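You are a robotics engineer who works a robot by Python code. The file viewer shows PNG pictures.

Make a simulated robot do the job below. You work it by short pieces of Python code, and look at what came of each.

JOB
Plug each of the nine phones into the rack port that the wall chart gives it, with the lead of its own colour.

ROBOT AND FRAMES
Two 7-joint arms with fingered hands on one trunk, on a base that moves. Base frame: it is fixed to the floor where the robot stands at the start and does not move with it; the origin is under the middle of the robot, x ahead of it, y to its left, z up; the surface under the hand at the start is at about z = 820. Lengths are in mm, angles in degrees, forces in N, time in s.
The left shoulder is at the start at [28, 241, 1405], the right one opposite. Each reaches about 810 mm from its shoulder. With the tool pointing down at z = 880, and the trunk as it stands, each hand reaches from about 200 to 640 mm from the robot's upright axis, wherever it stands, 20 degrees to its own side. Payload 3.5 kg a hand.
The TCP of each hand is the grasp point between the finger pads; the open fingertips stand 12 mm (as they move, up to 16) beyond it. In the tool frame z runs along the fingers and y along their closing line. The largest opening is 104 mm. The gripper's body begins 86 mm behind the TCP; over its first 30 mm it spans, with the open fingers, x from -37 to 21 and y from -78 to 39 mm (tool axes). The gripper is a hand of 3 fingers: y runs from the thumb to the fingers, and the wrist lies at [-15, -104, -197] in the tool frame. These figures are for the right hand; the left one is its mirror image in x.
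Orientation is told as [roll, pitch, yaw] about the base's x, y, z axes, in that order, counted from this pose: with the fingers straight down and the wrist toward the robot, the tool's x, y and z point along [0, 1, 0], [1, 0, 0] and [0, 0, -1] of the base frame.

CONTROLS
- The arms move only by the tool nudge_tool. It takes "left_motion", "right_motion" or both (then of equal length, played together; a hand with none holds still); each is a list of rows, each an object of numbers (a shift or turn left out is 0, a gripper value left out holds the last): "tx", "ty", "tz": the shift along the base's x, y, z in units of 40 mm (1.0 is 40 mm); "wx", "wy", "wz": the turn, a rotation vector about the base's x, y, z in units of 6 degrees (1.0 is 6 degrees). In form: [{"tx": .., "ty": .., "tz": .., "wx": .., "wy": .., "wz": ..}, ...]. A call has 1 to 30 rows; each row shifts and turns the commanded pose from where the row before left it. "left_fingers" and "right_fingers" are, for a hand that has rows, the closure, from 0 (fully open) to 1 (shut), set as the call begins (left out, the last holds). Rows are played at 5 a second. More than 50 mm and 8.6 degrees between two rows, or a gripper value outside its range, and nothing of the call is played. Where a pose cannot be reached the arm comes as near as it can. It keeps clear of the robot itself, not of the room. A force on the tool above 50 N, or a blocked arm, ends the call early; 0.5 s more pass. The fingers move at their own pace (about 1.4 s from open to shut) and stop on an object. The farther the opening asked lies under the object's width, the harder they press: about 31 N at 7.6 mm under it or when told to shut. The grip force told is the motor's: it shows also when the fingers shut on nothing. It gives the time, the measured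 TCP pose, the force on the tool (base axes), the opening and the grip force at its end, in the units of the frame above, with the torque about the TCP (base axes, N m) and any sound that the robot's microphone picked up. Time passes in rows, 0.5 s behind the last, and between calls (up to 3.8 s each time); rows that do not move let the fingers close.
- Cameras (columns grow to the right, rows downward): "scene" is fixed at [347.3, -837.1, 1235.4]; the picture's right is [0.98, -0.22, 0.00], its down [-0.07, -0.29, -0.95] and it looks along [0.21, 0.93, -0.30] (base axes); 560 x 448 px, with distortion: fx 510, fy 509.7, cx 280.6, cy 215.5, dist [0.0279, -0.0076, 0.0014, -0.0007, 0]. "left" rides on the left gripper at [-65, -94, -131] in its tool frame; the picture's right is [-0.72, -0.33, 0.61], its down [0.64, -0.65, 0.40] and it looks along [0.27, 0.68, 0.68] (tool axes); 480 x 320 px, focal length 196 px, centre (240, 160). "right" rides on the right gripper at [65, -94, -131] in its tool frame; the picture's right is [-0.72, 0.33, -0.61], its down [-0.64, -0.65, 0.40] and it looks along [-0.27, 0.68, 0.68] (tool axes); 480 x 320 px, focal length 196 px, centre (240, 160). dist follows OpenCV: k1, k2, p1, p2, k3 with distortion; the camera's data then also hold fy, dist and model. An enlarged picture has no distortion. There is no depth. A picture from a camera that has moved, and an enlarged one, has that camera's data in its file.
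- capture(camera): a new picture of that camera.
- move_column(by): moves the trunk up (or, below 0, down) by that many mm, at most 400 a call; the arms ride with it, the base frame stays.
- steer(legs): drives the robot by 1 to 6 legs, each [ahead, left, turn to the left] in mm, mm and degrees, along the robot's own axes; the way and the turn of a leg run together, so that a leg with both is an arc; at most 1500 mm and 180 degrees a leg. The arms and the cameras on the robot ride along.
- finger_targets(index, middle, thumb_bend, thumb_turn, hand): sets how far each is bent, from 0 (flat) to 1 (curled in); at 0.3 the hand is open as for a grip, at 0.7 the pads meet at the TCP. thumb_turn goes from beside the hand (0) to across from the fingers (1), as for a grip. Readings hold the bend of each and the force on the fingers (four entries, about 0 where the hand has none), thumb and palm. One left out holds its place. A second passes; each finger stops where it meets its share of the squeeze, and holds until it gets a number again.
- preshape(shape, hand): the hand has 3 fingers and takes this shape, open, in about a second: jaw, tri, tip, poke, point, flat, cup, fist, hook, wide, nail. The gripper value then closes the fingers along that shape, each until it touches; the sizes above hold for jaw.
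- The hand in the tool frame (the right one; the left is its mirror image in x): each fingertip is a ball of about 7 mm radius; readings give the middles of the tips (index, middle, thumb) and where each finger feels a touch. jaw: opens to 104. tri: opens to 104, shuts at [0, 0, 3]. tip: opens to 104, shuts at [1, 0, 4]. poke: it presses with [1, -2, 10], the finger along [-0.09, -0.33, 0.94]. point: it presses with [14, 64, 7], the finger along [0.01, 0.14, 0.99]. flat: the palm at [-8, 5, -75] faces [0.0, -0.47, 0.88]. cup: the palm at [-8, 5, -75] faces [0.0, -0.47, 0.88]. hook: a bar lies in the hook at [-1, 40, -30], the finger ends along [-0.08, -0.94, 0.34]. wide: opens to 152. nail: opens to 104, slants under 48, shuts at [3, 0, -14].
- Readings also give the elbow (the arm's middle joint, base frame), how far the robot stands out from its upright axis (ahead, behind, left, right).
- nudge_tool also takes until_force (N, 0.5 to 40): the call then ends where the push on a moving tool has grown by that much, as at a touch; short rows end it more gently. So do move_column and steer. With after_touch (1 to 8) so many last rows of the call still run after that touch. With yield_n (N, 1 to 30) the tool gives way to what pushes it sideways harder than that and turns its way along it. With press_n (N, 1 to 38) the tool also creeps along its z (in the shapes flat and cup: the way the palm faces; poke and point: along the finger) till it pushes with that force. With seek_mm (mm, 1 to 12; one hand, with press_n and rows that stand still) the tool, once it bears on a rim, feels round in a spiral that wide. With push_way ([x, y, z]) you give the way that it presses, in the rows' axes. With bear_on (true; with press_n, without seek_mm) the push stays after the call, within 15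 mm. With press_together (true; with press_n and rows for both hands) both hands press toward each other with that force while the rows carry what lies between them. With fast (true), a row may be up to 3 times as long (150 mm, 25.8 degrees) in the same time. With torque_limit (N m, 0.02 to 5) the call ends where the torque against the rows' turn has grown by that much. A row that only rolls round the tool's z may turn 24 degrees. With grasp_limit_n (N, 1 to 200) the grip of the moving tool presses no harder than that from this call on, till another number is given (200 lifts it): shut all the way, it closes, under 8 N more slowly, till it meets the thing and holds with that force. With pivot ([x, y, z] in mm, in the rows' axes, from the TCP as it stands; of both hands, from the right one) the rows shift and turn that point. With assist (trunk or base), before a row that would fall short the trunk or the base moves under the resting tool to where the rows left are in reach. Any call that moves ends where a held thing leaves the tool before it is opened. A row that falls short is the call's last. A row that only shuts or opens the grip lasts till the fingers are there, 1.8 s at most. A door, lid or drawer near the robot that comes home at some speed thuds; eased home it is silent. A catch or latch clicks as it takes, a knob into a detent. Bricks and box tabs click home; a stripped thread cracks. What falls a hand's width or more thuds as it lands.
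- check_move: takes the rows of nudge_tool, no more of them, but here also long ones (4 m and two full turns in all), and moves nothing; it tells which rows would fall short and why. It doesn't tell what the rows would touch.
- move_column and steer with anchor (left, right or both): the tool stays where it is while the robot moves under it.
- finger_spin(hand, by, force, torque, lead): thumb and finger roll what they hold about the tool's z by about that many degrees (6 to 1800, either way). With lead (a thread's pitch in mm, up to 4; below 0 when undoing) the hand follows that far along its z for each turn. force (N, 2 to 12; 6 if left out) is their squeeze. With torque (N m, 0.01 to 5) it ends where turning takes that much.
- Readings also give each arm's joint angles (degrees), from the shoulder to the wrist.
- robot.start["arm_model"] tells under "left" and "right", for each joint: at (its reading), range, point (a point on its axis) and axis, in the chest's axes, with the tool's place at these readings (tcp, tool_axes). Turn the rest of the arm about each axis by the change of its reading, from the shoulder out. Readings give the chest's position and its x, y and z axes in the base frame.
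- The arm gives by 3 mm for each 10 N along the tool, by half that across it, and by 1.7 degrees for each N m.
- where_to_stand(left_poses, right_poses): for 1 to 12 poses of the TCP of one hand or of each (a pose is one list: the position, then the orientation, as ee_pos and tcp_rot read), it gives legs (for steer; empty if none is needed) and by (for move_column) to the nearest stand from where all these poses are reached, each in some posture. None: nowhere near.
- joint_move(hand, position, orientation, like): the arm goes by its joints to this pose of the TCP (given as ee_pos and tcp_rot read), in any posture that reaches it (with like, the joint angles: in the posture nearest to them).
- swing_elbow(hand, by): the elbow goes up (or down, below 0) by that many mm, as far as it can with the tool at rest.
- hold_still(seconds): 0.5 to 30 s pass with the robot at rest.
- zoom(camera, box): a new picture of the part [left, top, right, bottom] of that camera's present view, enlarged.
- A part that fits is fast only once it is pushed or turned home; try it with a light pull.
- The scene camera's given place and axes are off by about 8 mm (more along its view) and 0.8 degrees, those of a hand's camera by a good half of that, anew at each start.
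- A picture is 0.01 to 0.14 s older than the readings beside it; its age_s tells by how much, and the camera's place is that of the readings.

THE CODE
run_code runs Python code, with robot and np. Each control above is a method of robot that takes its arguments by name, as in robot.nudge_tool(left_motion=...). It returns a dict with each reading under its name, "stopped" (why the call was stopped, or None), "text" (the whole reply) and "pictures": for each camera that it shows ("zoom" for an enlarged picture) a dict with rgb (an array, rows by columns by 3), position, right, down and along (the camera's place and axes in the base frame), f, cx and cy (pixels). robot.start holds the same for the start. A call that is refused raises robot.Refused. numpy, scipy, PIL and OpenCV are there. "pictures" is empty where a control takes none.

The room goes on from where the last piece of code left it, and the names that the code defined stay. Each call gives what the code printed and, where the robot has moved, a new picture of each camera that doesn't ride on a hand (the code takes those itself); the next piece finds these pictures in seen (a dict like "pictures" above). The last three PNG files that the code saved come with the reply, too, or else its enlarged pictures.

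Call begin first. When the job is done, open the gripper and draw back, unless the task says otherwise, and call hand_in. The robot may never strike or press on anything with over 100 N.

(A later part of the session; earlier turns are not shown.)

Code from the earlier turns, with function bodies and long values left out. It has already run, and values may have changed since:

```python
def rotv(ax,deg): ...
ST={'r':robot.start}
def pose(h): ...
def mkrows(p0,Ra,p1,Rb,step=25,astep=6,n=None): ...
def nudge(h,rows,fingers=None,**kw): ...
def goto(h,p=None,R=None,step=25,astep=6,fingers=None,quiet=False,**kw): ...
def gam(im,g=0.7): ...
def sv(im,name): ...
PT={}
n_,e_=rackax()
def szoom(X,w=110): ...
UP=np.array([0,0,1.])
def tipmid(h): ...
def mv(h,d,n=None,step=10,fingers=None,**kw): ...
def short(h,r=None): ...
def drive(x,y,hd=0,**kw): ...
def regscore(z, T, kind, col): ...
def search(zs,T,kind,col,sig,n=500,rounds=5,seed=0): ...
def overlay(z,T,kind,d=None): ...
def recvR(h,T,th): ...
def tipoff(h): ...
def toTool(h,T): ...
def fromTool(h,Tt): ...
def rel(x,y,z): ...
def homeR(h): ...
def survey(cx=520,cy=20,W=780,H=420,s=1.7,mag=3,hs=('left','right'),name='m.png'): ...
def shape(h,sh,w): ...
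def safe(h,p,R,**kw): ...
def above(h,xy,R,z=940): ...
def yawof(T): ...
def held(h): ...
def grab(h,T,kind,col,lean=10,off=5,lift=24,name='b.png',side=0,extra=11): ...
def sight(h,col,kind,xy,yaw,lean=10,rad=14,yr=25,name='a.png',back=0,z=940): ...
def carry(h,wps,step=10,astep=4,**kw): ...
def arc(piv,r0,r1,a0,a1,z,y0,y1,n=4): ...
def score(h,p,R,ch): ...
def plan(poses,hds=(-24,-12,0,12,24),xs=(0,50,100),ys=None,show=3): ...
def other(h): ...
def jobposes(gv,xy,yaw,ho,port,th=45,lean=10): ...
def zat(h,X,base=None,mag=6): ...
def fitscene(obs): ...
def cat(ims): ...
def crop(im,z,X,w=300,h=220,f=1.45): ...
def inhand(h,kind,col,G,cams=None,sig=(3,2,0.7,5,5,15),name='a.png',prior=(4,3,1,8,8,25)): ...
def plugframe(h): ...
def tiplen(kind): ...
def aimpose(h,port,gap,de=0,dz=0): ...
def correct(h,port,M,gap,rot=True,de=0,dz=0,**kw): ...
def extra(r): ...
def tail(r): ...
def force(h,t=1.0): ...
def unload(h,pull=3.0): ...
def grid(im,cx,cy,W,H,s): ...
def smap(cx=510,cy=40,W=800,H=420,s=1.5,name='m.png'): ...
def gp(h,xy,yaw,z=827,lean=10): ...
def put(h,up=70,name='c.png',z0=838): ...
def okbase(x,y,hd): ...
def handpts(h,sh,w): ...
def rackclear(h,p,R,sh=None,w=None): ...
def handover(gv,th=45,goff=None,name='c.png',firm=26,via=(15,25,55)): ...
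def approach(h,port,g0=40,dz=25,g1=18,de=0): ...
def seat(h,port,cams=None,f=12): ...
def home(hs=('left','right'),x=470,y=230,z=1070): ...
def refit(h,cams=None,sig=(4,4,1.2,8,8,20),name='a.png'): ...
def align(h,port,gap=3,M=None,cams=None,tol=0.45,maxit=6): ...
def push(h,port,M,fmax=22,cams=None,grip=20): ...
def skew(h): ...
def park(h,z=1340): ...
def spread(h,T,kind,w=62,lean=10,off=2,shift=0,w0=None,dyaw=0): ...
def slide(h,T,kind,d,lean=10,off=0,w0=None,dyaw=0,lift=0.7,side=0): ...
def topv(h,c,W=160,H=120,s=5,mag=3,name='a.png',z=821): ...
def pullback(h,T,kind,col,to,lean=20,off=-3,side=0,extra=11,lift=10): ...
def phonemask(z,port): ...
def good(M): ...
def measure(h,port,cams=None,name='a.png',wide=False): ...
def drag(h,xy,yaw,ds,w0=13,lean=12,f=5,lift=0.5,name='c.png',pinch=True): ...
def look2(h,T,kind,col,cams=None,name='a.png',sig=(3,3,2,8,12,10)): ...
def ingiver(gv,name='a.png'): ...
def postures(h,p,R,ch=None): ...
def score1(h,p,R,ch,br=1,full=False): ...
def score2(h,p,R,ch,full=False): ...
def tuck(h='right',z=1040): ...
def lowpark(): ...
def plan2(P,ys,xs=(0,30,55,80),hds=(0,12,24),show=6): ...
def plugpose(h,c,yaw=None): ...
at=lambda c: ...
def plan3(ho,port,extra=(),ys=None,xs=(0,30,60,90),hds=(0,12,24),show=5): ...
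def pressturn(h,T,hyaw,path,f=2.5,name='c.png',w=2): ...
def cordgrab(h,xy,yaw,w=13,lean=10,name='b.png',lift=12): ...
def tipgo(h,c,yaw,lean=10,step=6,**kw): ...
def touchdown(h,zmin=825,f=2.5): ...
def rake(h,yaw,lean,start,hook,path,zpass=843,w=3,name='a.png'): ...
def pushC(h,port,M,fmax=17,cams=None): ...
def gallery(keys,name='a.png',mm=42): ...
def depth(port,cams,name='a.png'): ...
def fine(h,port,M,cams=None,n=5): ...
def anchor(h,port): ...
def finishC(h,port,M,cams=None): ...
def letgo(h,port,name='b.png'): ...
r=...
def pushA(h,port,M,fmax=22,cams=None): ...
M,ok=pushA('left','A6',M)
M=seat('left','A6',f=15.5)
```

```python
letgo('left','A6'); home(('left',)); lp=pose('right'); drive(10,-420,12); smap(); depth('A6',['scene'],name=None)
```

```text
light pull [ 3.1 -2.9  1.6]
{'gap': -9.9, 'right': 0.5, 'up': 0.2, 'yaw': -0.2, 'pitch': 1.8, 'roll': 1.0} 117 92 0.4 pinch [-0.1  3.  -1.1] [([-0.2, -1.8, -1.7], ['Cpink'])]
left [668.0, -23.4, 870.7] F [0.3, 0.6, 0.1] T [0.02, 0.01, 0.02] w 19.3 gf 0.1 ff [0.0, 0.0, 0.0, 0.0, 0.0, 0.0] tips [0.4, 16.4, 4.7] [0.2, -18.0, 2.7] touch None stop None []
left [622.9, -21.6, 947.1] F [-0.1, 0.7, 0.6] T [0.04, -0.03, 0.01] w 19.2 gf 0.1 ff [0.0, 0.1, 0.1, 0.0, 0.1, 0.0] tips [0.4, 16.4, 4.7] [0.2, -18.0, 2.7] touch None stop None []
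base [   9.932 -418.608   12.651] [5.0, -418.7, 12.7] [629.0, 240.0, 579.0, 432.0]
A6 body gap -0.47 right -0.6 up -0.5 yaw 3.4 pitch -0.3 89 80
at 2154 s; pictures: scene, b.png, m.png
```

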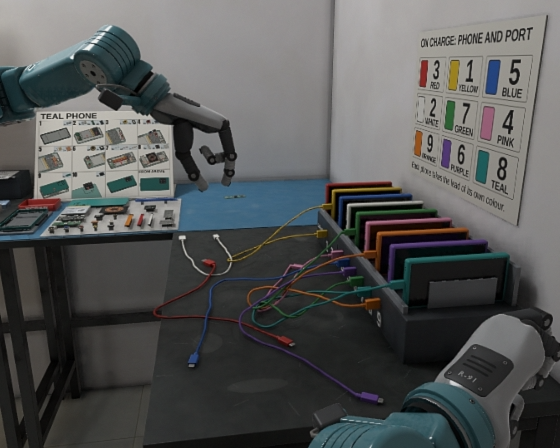

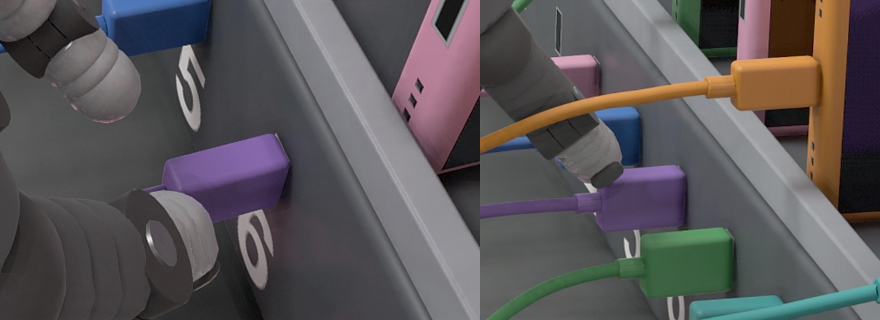

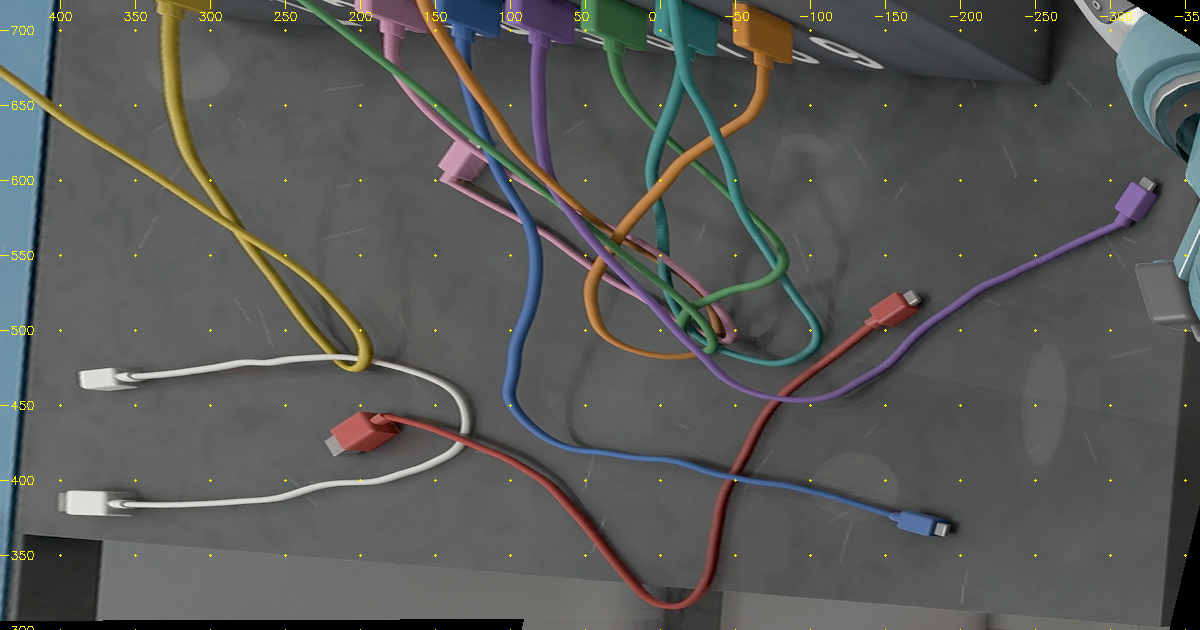

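```python
drive(-10,-290,0); tuck()
st=plan(jobposes('right',(586,-320),-25,(562,-205,-25),'Cpurple')[:4],hds=(-12,0,12),xs=(0,40,80),ys=range(-225,-49,25),show=3)
drive(*st); home(('right',))
T,ok=sight('right','purple','C',(585,-320),-25); print(ok)
```

```text
base [ -10.    -290.152    0.205] [-11.1, -292.9, 0.3] [629.0, 240.0, 579.0, 433.0]
tuck [ 432.4 -488.4 1042.4] [ 430.712 -488.578 1040.   ] elbow rel [ 218. -434. 1032.] [515.0, 240.0, 579.0, 505.0]
(np.float64(39.2), 40, -225, 0, [55.0, 43.0, 45.0, 40.0])
(np.float64(39.1), 0, -200, 0, [53.0, 44.0, 57.0, 50.0])
(np.float64(38.9), 40, -200, 0, [59.0, 48.0, 46.0, 40.0])
base [  39.5   -224.071    0.096] [41.6, -223.2, -0.0] [516.0, 240.0, 579.0, 505.0]
purple C {'c': [585.2, -320.4, 822.5], 'yaw': -33.0, 'pitch_up': -1.2, 'roll': -1.0} 188 174 0.34
True
at 2164 s; pictures: scene, a.png
```

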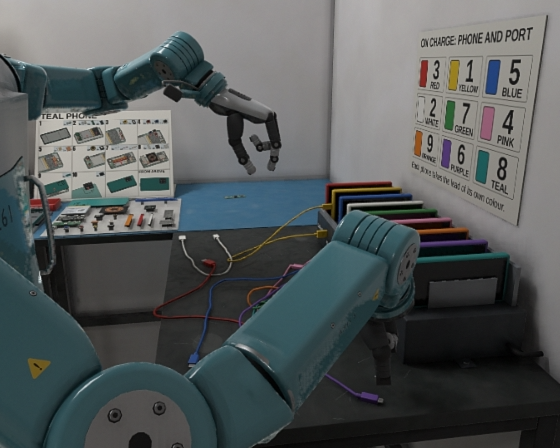

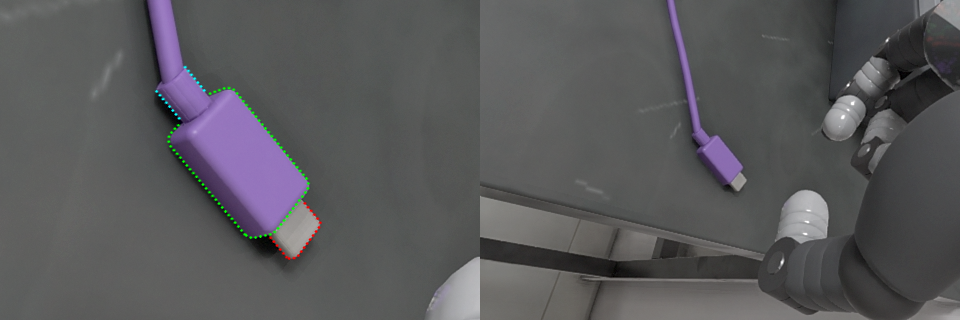

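```python
if grab('right',T,'C','purple',off=5):
    ok=carry('right',[(582,-300,885,-33),(575,-235,945,-28)]); print(ok)
    if ok: Tg=ingiver('right',name='c.png')
```

```text
tips at z 826.2 [[6.0, 13.6, -7.4], None, None] w 9.2
right [591.5, -325.5, 837.5] F [0.0, 0.5, -0.6] T [-0.02, -0.03, -0.01] w 8.5 gf 3.1 ff [2.6, 0.0, 0.0, 0.0, 2.5, 0.0] tips [3.6, 10.0, -13.7] [3.2, -13.4, -14.7] touch [[2.8, 5.1, -12.7], None, [2.8, -7.5, -12.7]] stop None []
right [586.2, -238.0, 935.8] F [-0.4, -0.3, -0.3] T [0.02, 0.01, 0.04] w 8.5 gf 4.1 ff [2.5, 0.0, 0.0, 0.0, 2.4, 0.1] tips [3.6, 10.0, -13.7] [3.2, -13.4, -14.7] touch [[3.9, 5.6, -13.1], None, [2.9, -7.5, -13.2]] stop None []
True
in giver {'c': [576.7, -234.0, 943.7], 'yaw': -30.8, 'pitch_up': 0.9, 'roll': -0.2} 128 115 0.26 pinch at [ 4.5 -0.6  5.4]
at 2176 s; pictures: scene, b.png, c.png
```

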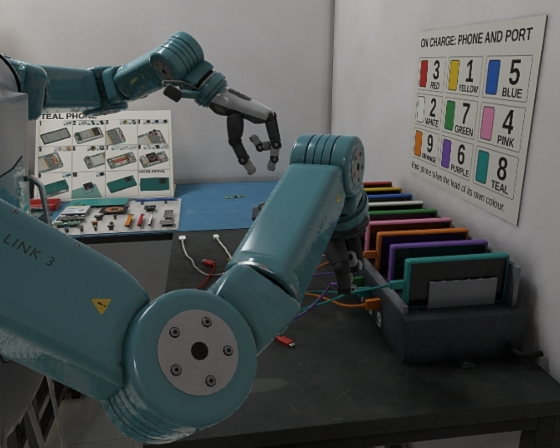

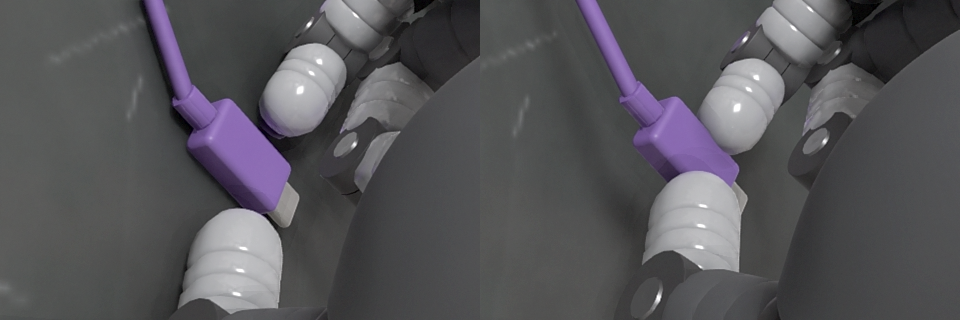

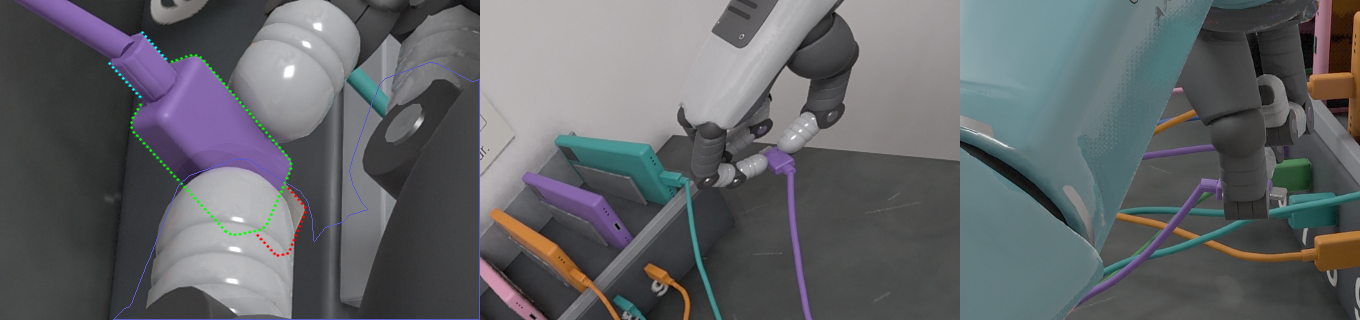

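```python
handover('right',via=(5,25,55),goff=5.2); print(held('left'),skew('left'))
p=pose('right')[0]; goto('right',[p[0]-20,p[1]-60,1050],None,step=30,quiet=True); tuck()
drive(-10,-300,2,anchor='left'); lowpark(); drive(-20,-400,5,anchor='left'); print(held('left'),skew('left'))
mv('left',[0,50,12],step=10,until_force=5)
approach('left','Cpurple',g0=50,dz=18,g1=20); M,ok=align('left','Cpurple',tol=0.6,maxit=4); M,ok=fine('left','Cpurple',M); print(ok,force('left',0.5),skew('left'))
```

```text
in giver {'c': [576.7, -234.0, 943.8], 'yaw': -30.8, 'pitch_up': 0.8, 'roll': -0.5} 126 114 0.25 pinch at [ 4.6 -0.6  5.3]
approach error [0.3 0.7 0.9] None
in receiver {'c': [574.7, -237.6, 944.6], 'yaw': -27.0, 'pitch_up': 6.3, 'roll': 0.5} 94 94 0.2 pinch at [-5.6  4.   0.9] grip 9.8
True [-0.9 -0.7  2.2]
tuck [ 482.1 -418.7 1041.2] [ 480.733 -422.736 1040.   ] elbow rel [ 221. -421. 1019.] [577.0, 240.0, 462.0, 494.0]
base [ -10.871 -300.568    2.114] [-13.0, -297.3, 1.8] [635.0, 240.0, 459.0, 494.0]
every row is in reach
right fingertips at the last pose, as now bent (base frame): [[606.0, -504.0, 989.0], [569.0, -524.0, 988.0], [583.0, -510.0, 956.0]]
[ 606.  -506.3  964.7] [133.2, -651.3, 933.2]
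base [ -18.834 -399.557    5.072] [-22.4, -403.4, 5.2] [663.0, 240.0, 461.0, 423.0]
True [-0.9 -0.7  2.2]
clear 7.5 [80.9, 17.8, -88.4, 72.2, 24.9, -92.4, 158.1] True
{'gap': 18.4, 'right': 0.9, 'up': 2.0, 'yaw': -0.5, 'pitch': -0.4, 'roll': 1.1} 146 142 0.26 pinch [-5.8  2.6  1.1] [([-0.5, -1.4, -0.9], ['Cpurple', 'Cpink'])]
{'gap': 5.8, 'right': 0.6, 'up': 1.7, 'yaw': -0.1, 'pitch': -0.2, 'roll': 1.2} 144 138 0.28 pinch [-4.4  3.  -1.1] [([-0.8, -2.1, -1.4], ['Cpurple', 'Cpink'])]
{'gap': 3.4, 'right': -0.5, 'up': -0.9, 'yaw': 1.1, 'pitch': -1.4, 'roll': 0.5} 138 119 0.42 pinch [-3.3  2.2 -1.5] [([-1.0, -1.5, -0.6], ['Cpurple', 'Cpink'])]
{'gap': 3.7, 'right': -0.5, 'up': -0.2, 'yaw': -0.2, 'pitch': 0.3, 'roll': 0.5} 152 132 0.28 pinch [-6.2  1.3 -0.1] [([0.0, -1.9, -1.0], ['Cpurple', 'Cpink'])]
True [-0.281 -0.98  -0.8  ] [-1.3 -1.   0.7]
at 2217 s; pictures: scene, c.png, a.png
```

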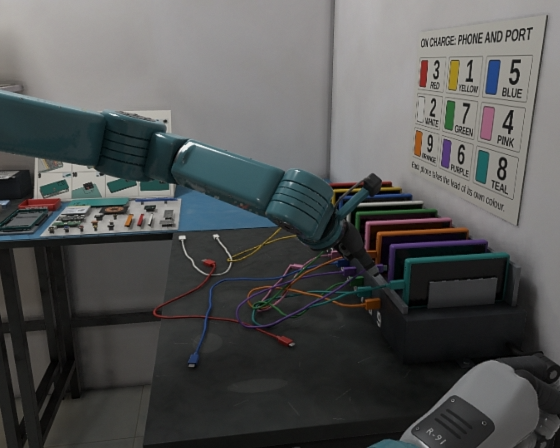

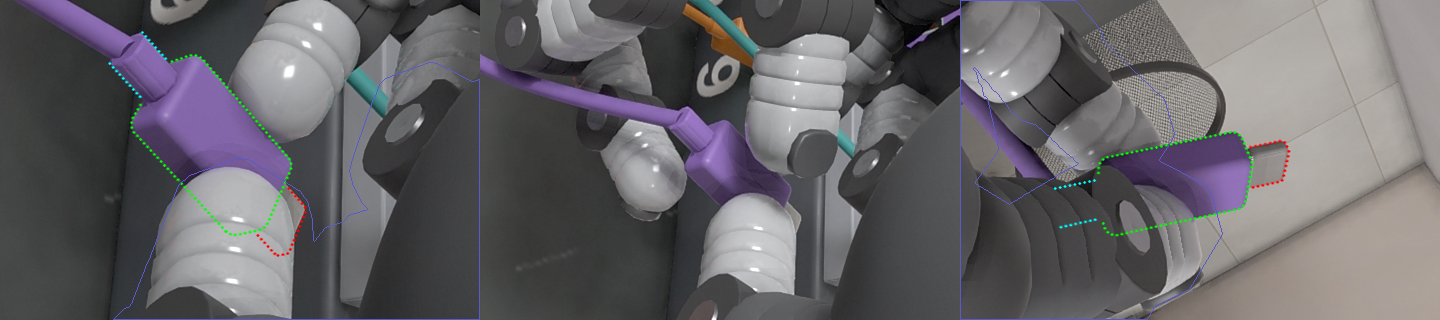

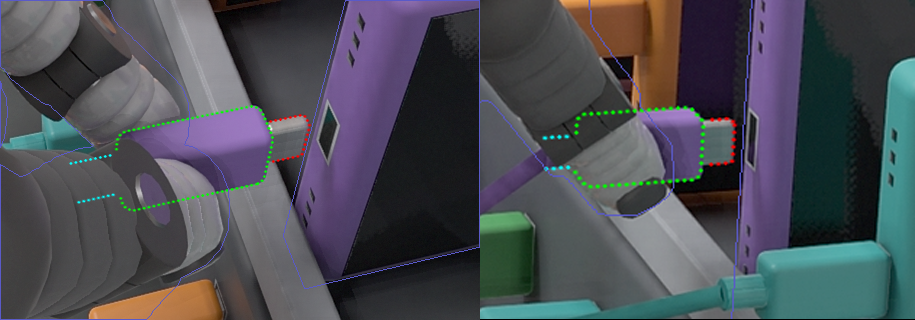

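```python
if finishC('left','Cpurple',M): home(('left',)); smap()
```

```text
{'gap': -1.1, 'right': 0.3, 'up': -0.0, 'yaw': -2.6, 'pitch': 0.9, 'roll': 0.8} 96 89 0.43 pinch [-4.8  2.5 -0.1] [([0.1, -1.7, -1.4], ['Cpurple', 'Cpink'])]
{'gap': -1.5, 'right': 0.4, 'up': 0.2, 'yaw': -4.3, 'pitch': 3.7, 'roll': 2.6} 111 103 0.26 pinch [-6.7  0.8 -1. ] [([1.4, -1.6, -0.3], ['Cpurple'])]
{'gap': -2.3, 'right': -0.0, 'up': 0.1, 'yaw': -9.9, 'pitch': 0.9, 'roll': 1.3} 108 87 0.48 pinch [-5.5  2.4 -0.1] [([0.0, -1.9, -0.7], ['Cpurple', 'Cpink'])]
{'gap': -3.1, 'right': 2.1, 'up': 0.0, 'yaw': -12.1, 'pitch': -1.1, 'roll': 2.1} 82 63 0.45 pinch [-5.6 -0.6 -1.9] [([0.0, -1.9, -0.7], [])]
forces [[-4.4, 0.4, -0.9], [-8.0, -1.6, 0.7, [-1.9, -1.0, 1.0]], [-7.3, 0.4, -0.8, [-3.3, 0.4, 2.5]], [-11.0, -2.6, 0.6, [-4.3, 0.7, 2.4]]] snap False
False
at 2223 s; pictures: scene, a.png
```

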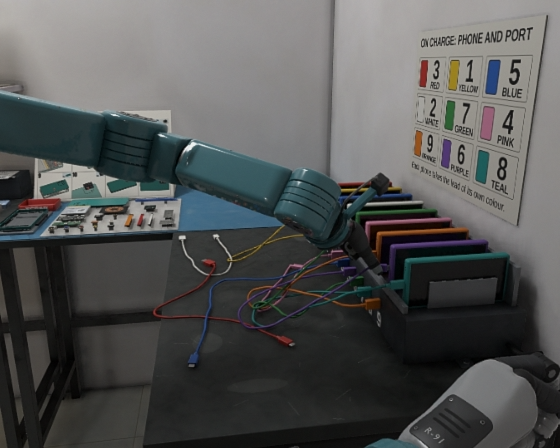

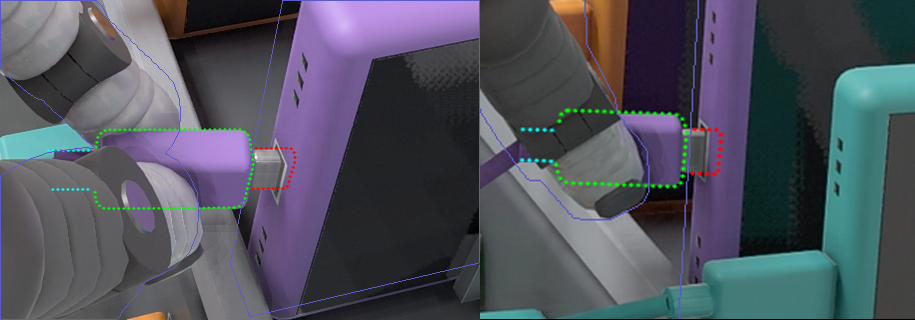

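```python
def swing(h,port,deg,back=0,**kw):
    p,R=pose(h); dR=rotv(UP,deg); c=PT[port]; p1=c+dR@(p-c)-n_*back
    return nudge(h,mkrows(p,R,p1,dR@R,1.5,1.5)+[{}],**kw)
mv('left',-n_*2.5,n=2); print(force('left',0.5),skew('left')); swing('left','Cpurple',7); print(force('left',0.5),skew('left')); M=measure('left','Cpurple',wide=True)
```

```text
[-6.41  -1.077  0.8  ] [-2.8  1.   1.9]
[-8.429 -0.008 -0.2  ] [-1.   1.1  2.5]
{'gap': -2.7, 'right': 0.8, 'up': 1.2, 'yaw': -3.3, 'pitch': 3.0, 'roll': -0.9} 100 75 0.48 pinch [-2.9  1.3 -0.5] [([-0.1, -1.9, -1.3], ['Cpurple'])]
at 2226 s; pictures: scene, a.png
```

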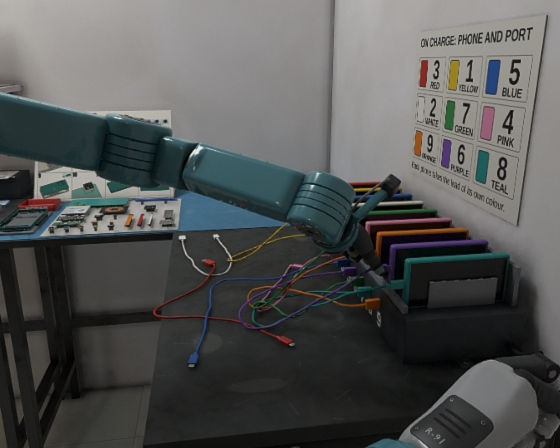

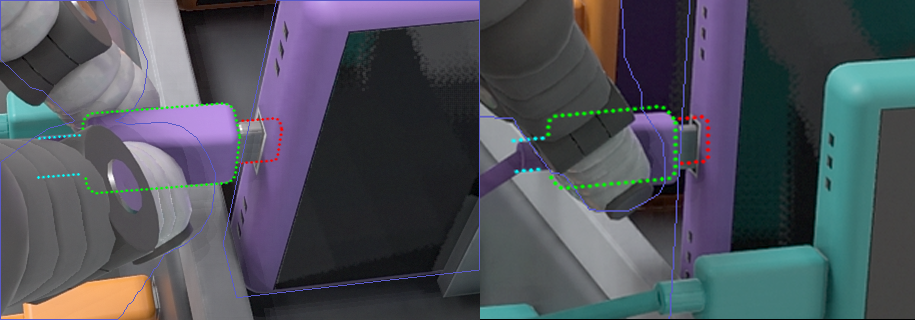

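```python
def pushon(h,port,M,F,g=8,cams=None,n=10,fmax=None):
    log=[]; snap=False; A=port[0]=='A'; fmax=fmax or (22 if A else 17); tot=0
    for i in range(n):
        if abs(M['yaw'])>4.5 and abs(tot)<12:
            a=float(np.clip(-M['yaw']*0.6,-5,5)); r=swing(h,port,a,back=0.5); tot+=a; snap|='snap' in tail(r); log.append('swing %.1f'%a)
            if snap: break
        de=float(np.clip(F[1]*0.1,-0.3,0.3)); dz=float(np.clip(F[2]*0.1+M['pitch']*0.06,-0.35,0.35)); kw={}
        g1=(16 if M['gap']<-4 and F[0]<-11 else 12 if M['gap']<-2.5 else 8) if A else (11 if F[0]<-7.5 and M['gap']<-2.2 else 8)
        if g1>g: g=g1; kw=dict(fingers=1.0,grasp_limit_n=g)
        r=mv(h,n_*((2.5 if F[0]>-11 else 2.0) if A else (2.0 if F[0]>-7 else 1.6))+e_*de+UP*dz,n=3,**kw); t=tail(r); F=force(h,0.5); t+=tail(ST['r']); snap|='snap' in t; log.append(np.round(F,1).tolist()+[g,skew(h).tolist()]+([t] if t else []))
        if snap: break
        M=measure(h,port,cams,wide=True)
        if F[0]<-fmax or not held(h) or abs(M['yaw'])>12 or abs(M['pitch'])>12: break
    print('forces',log,'snap',snap)
    if snap: M=seat(h,port,cams,12 if A else 9)
    return M,snap
def pushP(h,port,M,cams=None):
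    r=mv(h,n_*(M['gap']+3.2),step=1); F=force(h,0.5); M=measure(h,port,cams,wide=True); print(np.round(F,1))
    if M['gap']>-0.4 and F[0]<-2.5: print('not entering'); return M,False
    return pushon(h,port,M,F,cams=cams)
def wrapup(h,port,M,ok,cams=None):
    full=-9.5 if port[0]=='A' else -6.4
    if ok and M['gap']>full: M=seat(h,port,cams,15 if port[0]=='A' else 11.5)
    if ok and M['gap']<full+0.3: letgo(h,port); return True
    return False
M,ok=pushon('left','Cpurple',M,force('left',0.5),g=11)
if wrapup('left','Cpurple',M,ok): home(('left',)); smap()
```

```text
{'gap': -3.1, 'right': 0.3, 'up': 0.2, 'yaw': -2.4, 'pitch': 0.7, 'roll': -1.9} 87 66 0.43 pinch [-2.8  1.6 -0.3] [([-0.1, -1.7, -1.1], ['Cpurple'])]
{'gap': -3.5, 'right': 0.0, 'up': -0.3, 'yaw': -1.7, 'pitch': 1.6, 'roll': -1.9} 101 75 0.42 pinch [-5.   3.2 -1.4] [([0.4, -2.5, -1.4], ['Cpurple'])]
forces [[-8.3, -0.0, 0.3, 11, [-1.0, 1.1, 2.5]], [-10.8, 0.6, -0.2, 11, [-1.0, 1.1, 2.5]], [-10.3, -0.7, 1.7, 11, [-1.0, 1.1, 2.5], 'heard: snap']] snap True
seat [-10.4  -0.9   1.9]
{'gap': -6.9, 'right': -0.8, 'up': 0.1, 'yaw': 2.0, 'pitch': 2.0, 'roll': -4.6} 36 29 0.46 pinch [-5.7  1.5  1. ] [([0.4, -2.5, -1.4], [])]
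light pull [1.2 0.5 1.7]
left [661.4, -158.1, 931.6] F [0.5, -0.2, 0.3] T [0.05, -0.03, 0.03] w 20.3 gf 0.1 ff [0.1, 0.0, 0.0, 0.0, 0.0, 0.0] tips [0.6, 17.3, 4.3] [0.4, -16.8, 3.2] touch None stop None []
left [614.1, -160.6, 1010.1] F [-0.3, -1.0, 0.3] T [-0.03, 0.01, -0.01] w 20.3 gf 0.1 ff [0.0, 0.0, 0.1, 0.1, 0.1, 0.0] tips [0.6, 17.3, 4.3] [0.4, -16.8, 3.2] touch None stop None []
at 2243 s; pictures: scene, a.png, b.png, m.png
```

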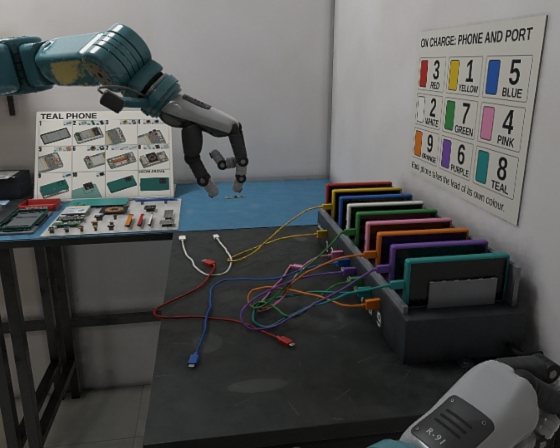

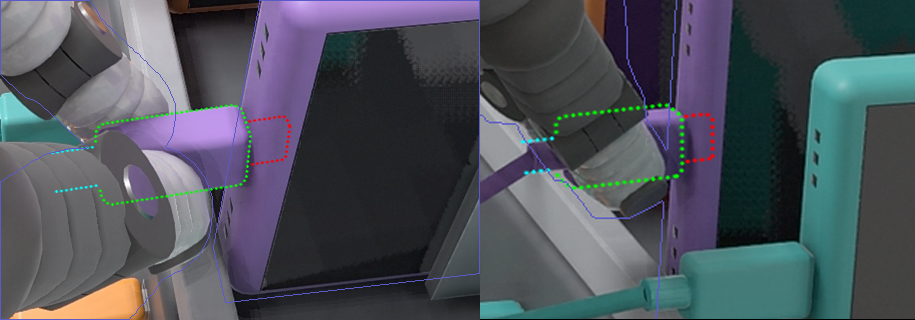

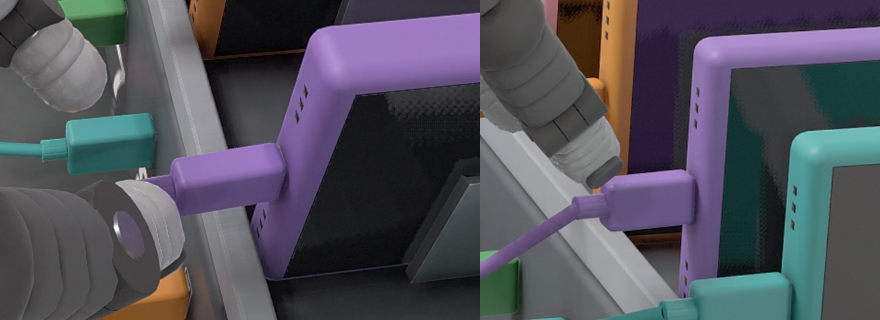

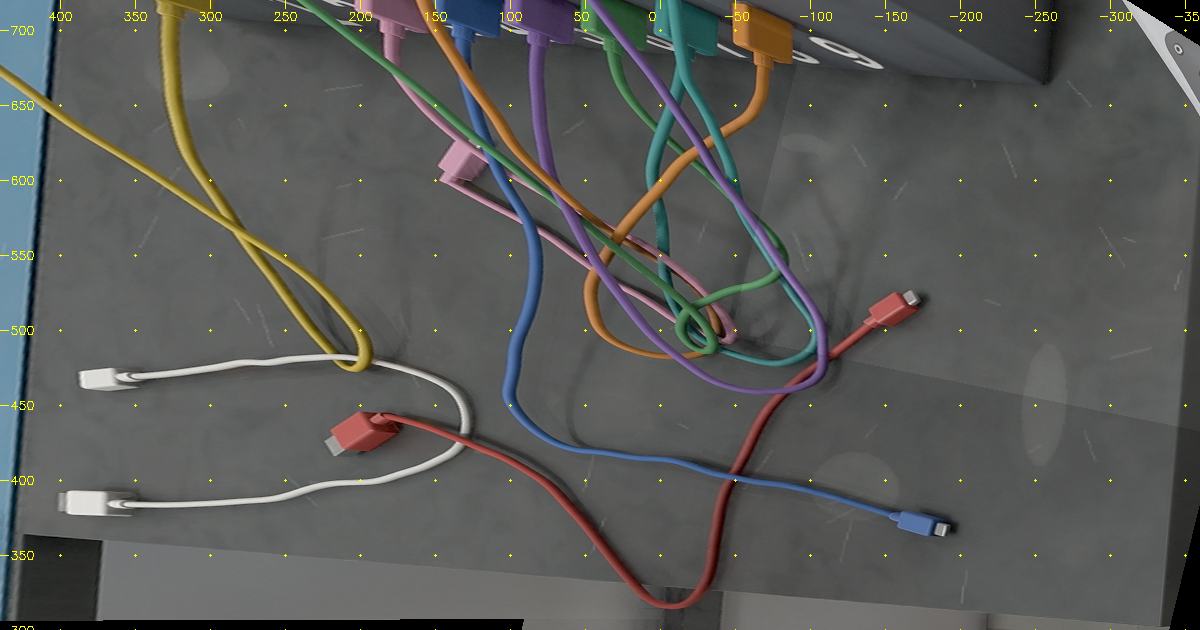

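```python
drive(-10,-290,0); tuck()
st=plan(jobposes('right',(612,135),-48,(600,100,-5),'Cpink')[:4],hds=(0,12,24),xs=(30,60,90),ys=range(-150,101,25),show=3)
drive(*st); home(('right',))
T,ok=sight('right','pink','C',(611,132),-48,back=0,z=1000); print(ok); topv('right',(600,125),W=160,H=130,s=5,mag=1.3,name='b.png')
```

```text
base [  -9.7   -289.756    0.076] [-13.3, -288.6, 0.3] [628.0, 240.0, 577.0, 422.0]
tuck [ 428.7 -489.  1039.6] [ 430.564 -489.175 1040.   ] elbow rel [ 214. -424. 1018.] [514.0, 240.0, 577.0, 497.0]
(np.float64(34.8), 30, 50, 12, [40.0, 52.0, 45.0, 43.0])
(np.float64(33.9), 60, -50, 24, [41.0, 54.0, 46.0, 54.0])
(np.float64(33.9), 30, -50, 24, [40.0, 55.0, 41.0, 52.0])
base [27.427 54.773 11.988] [22.2, 51.7, 11.8] [514.0, 240.0, 577.0, 497.0]
pink C {'c': [612.0, 126.7, 822.5], 'yaw': -34.2, 'pitch_up': -1.2, 'roll': 0.2} 168 166 0.21
True
at 2255 s; pictures: scene, a.png, b.png
```

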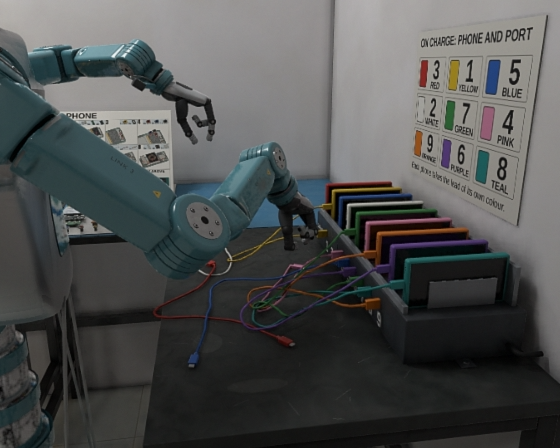

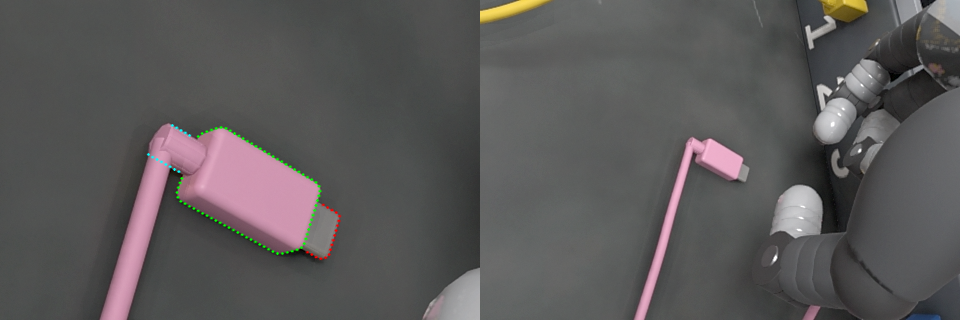

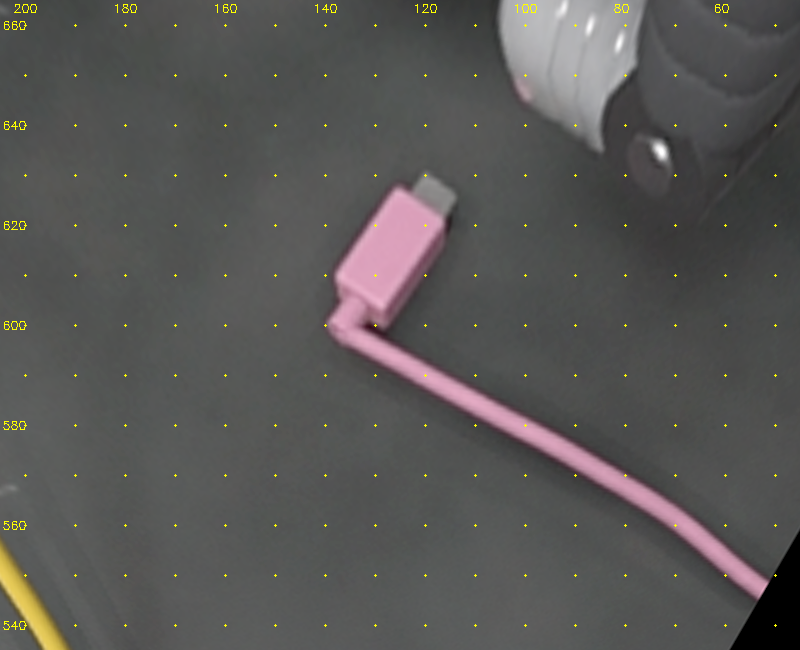

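```python
if grab('right',T,'C','pink',off=5):
    ok=carry('right',[(610,112,872,-20),(604,82,915,-2)]); print(ok)
    if ok: handover('right',goff=5.2); print(held('left'),skew('left'))
```

```text
tips at z 826.5 [[5.8, 14.3, -6.9], None, None] w 8.1
right [623.5, 121.5, 837.0] F [-0.8, 0.0, -0.4] T [-0.01, -0.01, -0.01] w 7.8 gf 4.9 ff [4.0, 0.1, 0.1, 0.0, 4.0, 0.0] tips [2.6, 10.1, -13.6] [2.7, -13.2, -14.5] touch [[1.3, 4.7, -12.5], None, [2.8, -6.8, -13.3]] stop None []
right [611.5, 81.8, 906.0] F [0.0, 0.9, -0.1] T [0.0, 0.0, 0.0] w 7.7 gf 3.4 ff [2.8, 0.0, 0.0, 0.0, 3.0, 0.1] tips [3.4, 10.5, -13.3] [2.1, -14.7, -14.4] touch [[3.5, 4.0, -10.9], None, [2.3, -8.3, -12.8]] stop None []
True
in giver {'c': [600.1, 80.8, 915.1], 'yaw': 2.4, 'pitch_up': 0.3, 'roll': -4.1} 146 130 0.24 pinch at [ 6.3 -1.5  3.9]
approach error [-0.4  0.   0.9] None
in receiver {'c': [600.4, 81.4, 914.9], 'yaw': 0.1, 'pitch_up': 5.1, 'roll': -4.3} 96 92 0.21 pinch at [-5.5  0.3  1.2] grip 6.7
True [-0.3 -0.5  1.5]
at 2284 s; pictures: scene, b.png, c.png
```

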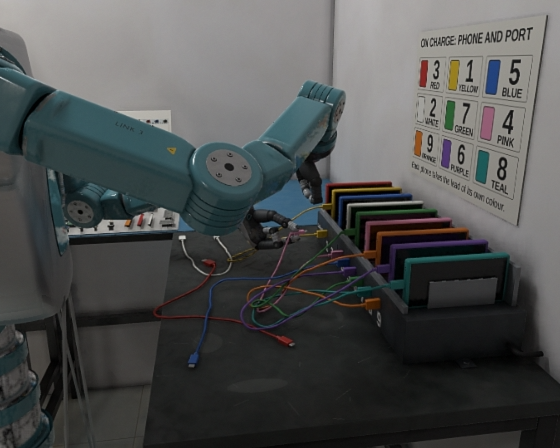

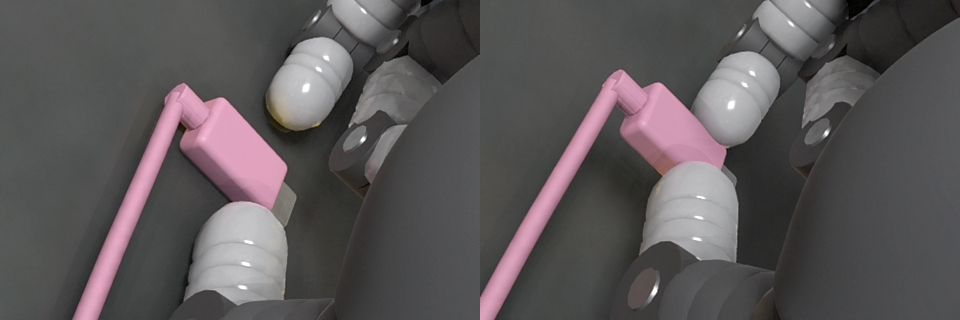

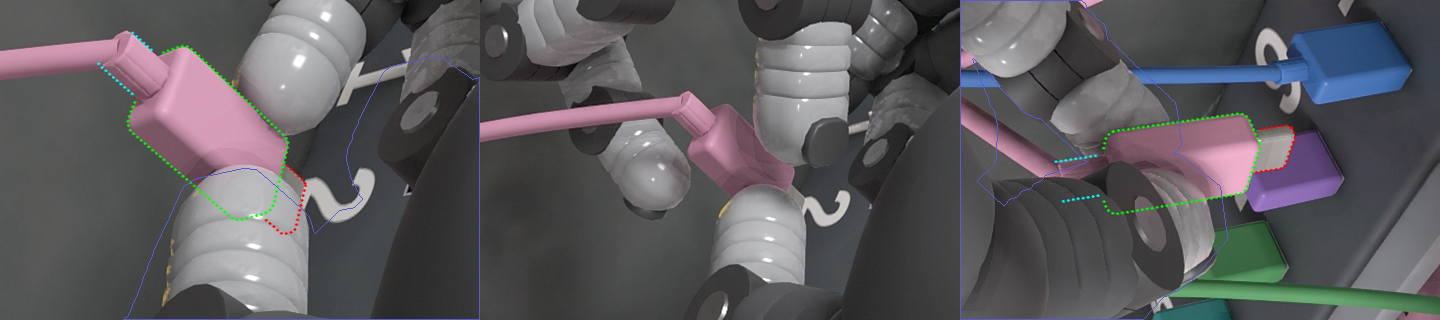

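```python
p=pose('right')[0]; goto('right',[p[0]-20,p[1]-60,1050],None,step=30,quiet=True); tuck()
drive(30,-150,12,anchor='left'); safe('left',*plugpose('left',(600,55,930)),tol=None,step=8,astep=5)
drive(20,-300,12,anchor='left'); lowpark(); print(held('left'))
r=goto('left',*plugpose('left',(602,10,945)),step=6,until_force=4,quiet=True); r=goto('left',*plugpose('left',(612,-30,942)),step=6,until_force=4,quiet=True); short('left'); print(force('left',1.0))
sv(cat([gam(zat('left',tipmid('left'),mag=2)['rgb']),gam(szoom(np.array([590,0,880.]),150)['rgb'],0.6)]),'a.png')
```

```text
tuck [ 500.8  -46.9 1040.2] [ 499.303  -49.26  1040.   ] elbow rel [ 215. -435. 1030.] [574.0, 240.0, 304.0, 507.0]
base [  31.222 -146.607   11.959] [28.7, -146.7, 12.2] [613.0, 240.0, 414.0, 507.0]
base [  21.15  -304.937   12.139] [16.3, -301.6, 12.4] [650.0, 240.0, 447.0, 507.0]
every row is in reach
right fingertips at the last pose, as now bent (base frame): [[664.0, -400.0, 991.0], [631.0, -425.0, 991.0], [642.0, -409.0, 958.0]]
[ 667.1 -400.6  966.2] [225.6, -629.7, 937.7]
True
left [602.9, -29.6, 944.5] F [-1.3, 0.1, 0.0] T [0.0, -0.02, 0.02] w 3.7 gf 8.4 ff [6.8, 0.1, 0.1, 0.0, 6.9, 0.1] tips [-1.0, 7.9, 2.9] [0.3, -10.1, 3.1] touch [[-0.9, 3.2, 4.1], None, [-1.4, -3.9, 2.9]] stop None []
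[ 0.606  0.05  -1.4  ]
at 2309 s; pictures: scene, a.png
```

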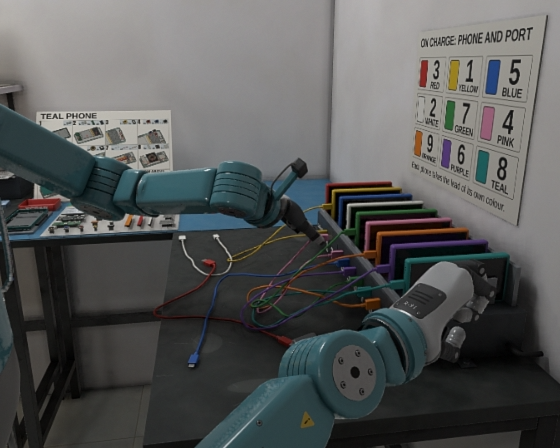

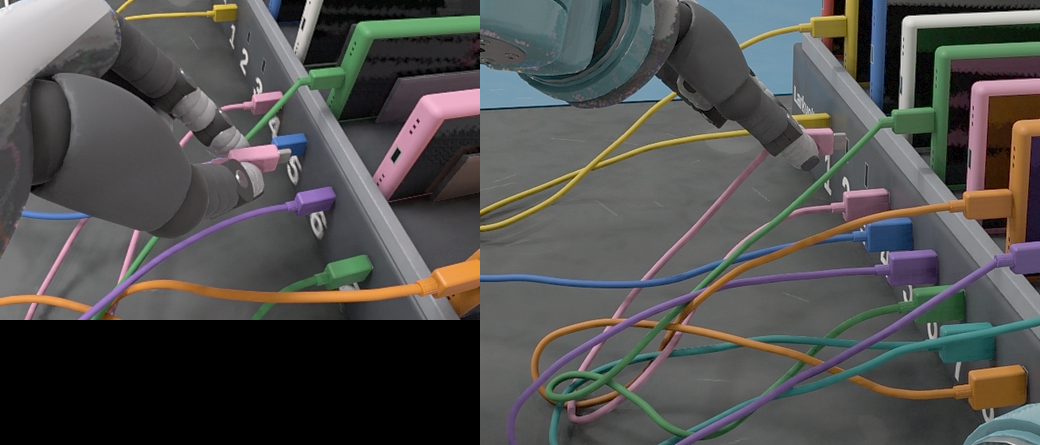

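```python
r=goto('left',*aimpose('left','Cpink',20),step=6,until_force=4,quiet=True); print(r['stopped'],force('left',1.0))
M,ok=align('left','Cpink',tol=0.6,maxit=4); M,ok=fine('left','Cpink',M); print(ok,force('left',1.0),skew('left'))
```

```text
None [ 0.208  0.083 -0.4  ]
{'gap': 20.5, 'right': 0.2, 'up': -2.3, 'yaw': -0.5, 'pitch': -0.1, 'roll': 0.9} 134 123 0.32 pinch [-5.9  1.8 -0.3] [([-0.5, -2.0, -1.7], ['Cpink'])]
{'gap': 3.2, 'right': -0.8, 'up': 0.4, 'yaw': 0.4, 'pitch': -0.4, 'roll': 1.1} 133 115 0.44 pinch [-7.1  1.2 -0.1] [([-0.1, -1.8, -1.3], ['Cpink'])]
{'gap': 3.2, 'right': 0.5, 'up': 0.0, 'yaw': -0.8, 'pitch': 0.7, 'roll': 1.6} 121 113 0.29 pinch [-5.2  3.4 -0.6] [([-1.3, -2.6, -2.6], ['Cpink'])]
True [ 0.291 -0.124  1.   ] [-1.6 -1.1  0. ]
at 2315 s; pictures: scene, a.png
```

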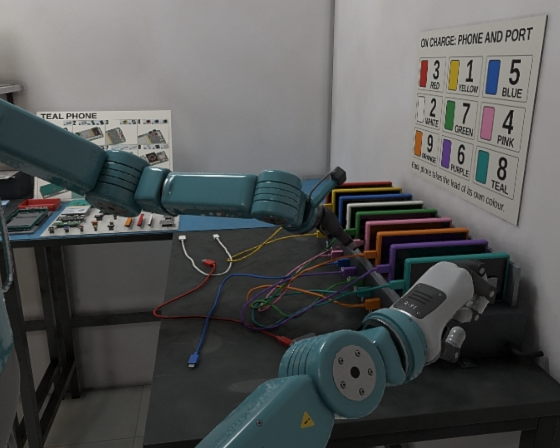

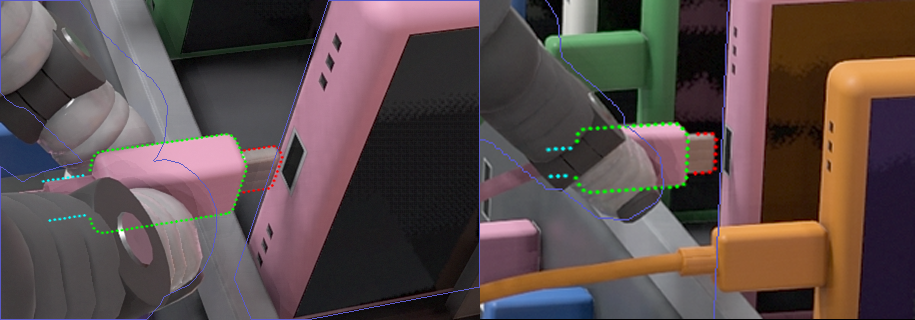

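```python
M,ok=pushP('left','Cpink',M)
if wrapup('left','Cpink',M,ok): home(('left',)); drive(10,-400,12); smap()
```

```text
{'gap': -0.9, 'right': -0.1, 'up': -1.4, 'yaw': -0.5, 'pitch': 0.0, 'roll': 0.2} 75 67 0.41 pinch [-4.7  3.1 -0.1] [([0.0, -3.1, -2.1], ['Cpink'])]
[-3.2 -0.4 -0.5]
{'gap': -1.1, 'right': -0.3, 'up': -1.3, 'yaw': 1.0, 'pitch': -1.6, 'roll': -0.6} 75 65 0.38 pinch [-4.9  1.9  0.6] [([0.9, -2.8, -1.4], ['Cpink'])]
{'gap': -1.2, 'right': -0.2, 'up': -1.2, 'yaw': 0.1, 'pitch': -3.4, 'roll': -0.3} 84 69 0.35 pinch [-6.5  2.9  0.7] [([0.2, -2.1, -1.4], ['Cpink'])]
{'gap': -1.8, 'right': -0.2, 'up': -1.0, 'yaw': -3.0, 'pitch': -0.9, 'roll': 0.6} 73 66 0.35 pinch [-4.7  3.5 -0.3] [([0.4, -3.0, -1.9], ['Cpink'])]
{'gap': -3.4, 'right': -0.1, 'up': -0.1, 'yaw': -4.1, 'pitch': 1.9, 'roll': -0.0} 55 44 0.43 pinch [-3.8  2.9  0.2] [([0.1, -2.7, -1.8], ['Cpink'])]
{'gap': -3.9, 'right': -0.0, 'up': -0.1, 'yaw': -4.5, 'pitch': 3.6, 'roll': -0.4} 45 39 0.16 pinch [-3.1  1.9 -0.5] [([0.1, -2.3, -1.5], ['Cpink'])]
forces [[-5.7, -0.2, 0.2, 8, [-0.6, -0.8, -0.6]], [-7.2, -0.3, 0.1, 8, [-2.4, -0.8, 1.2]], [-9.4, 0.3, 1.0, 8, [-2.4, -0.8, 1.2]], [-9.4, -0.4, -0.8, 8, [-2.4, -0.8, 1.2]], [-11.3, -0.7, -1.1, 11, [-2.2, 0.0, 0.4]], [-7.8, 0.4, 0.0, 11, [-0.8, -0.5, 1.3], 'heard: snap']] snap True
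seat [-10.6  -0.8  -0.2]
{'gap': -6.8, 'right': -0.4, 'up': -0.1, 'yaw': -2.4, 'pitch': 2.5, 'roll': -1.2} 28 28 0.06 pinch [-3.8  1.9  0.7] [([0.1, -2.3, -1.5], [])]
light pull [-0.5  0.2 -1.9]
left [670.8, -37.5, 929.8] F [-0.5, -0.7, 0.6] T [-0.02, 0.03, -0.04] w 17.3 gf 0.1 ff [0.0, 0.1, 0.0, 0.1, 0.0, 0.0] tips [0.5, 15.9, 3.6] [0.0, -17.7, 2.6] touch None stop None []
left [620.0, -35.6, 1003.1] F [-0.2, 0.0, -0.6] T [0.0, -0.02, 0.05] w 17.2 gf 0.0 ff [0.1, 0.0, 0.0, 0.0, 0.0, 0.1] tips [0.5, 15.9, 3.6] [0.0, -17.7, 2.6] touch None stop None []
base [  10.711 -399.355   11.888] [6.1, -402.0, 12.1] [628.0, 240.0, 578.0, 432.0]
at 2340 s; pictures: scene, a.png, b.png, m.png
```

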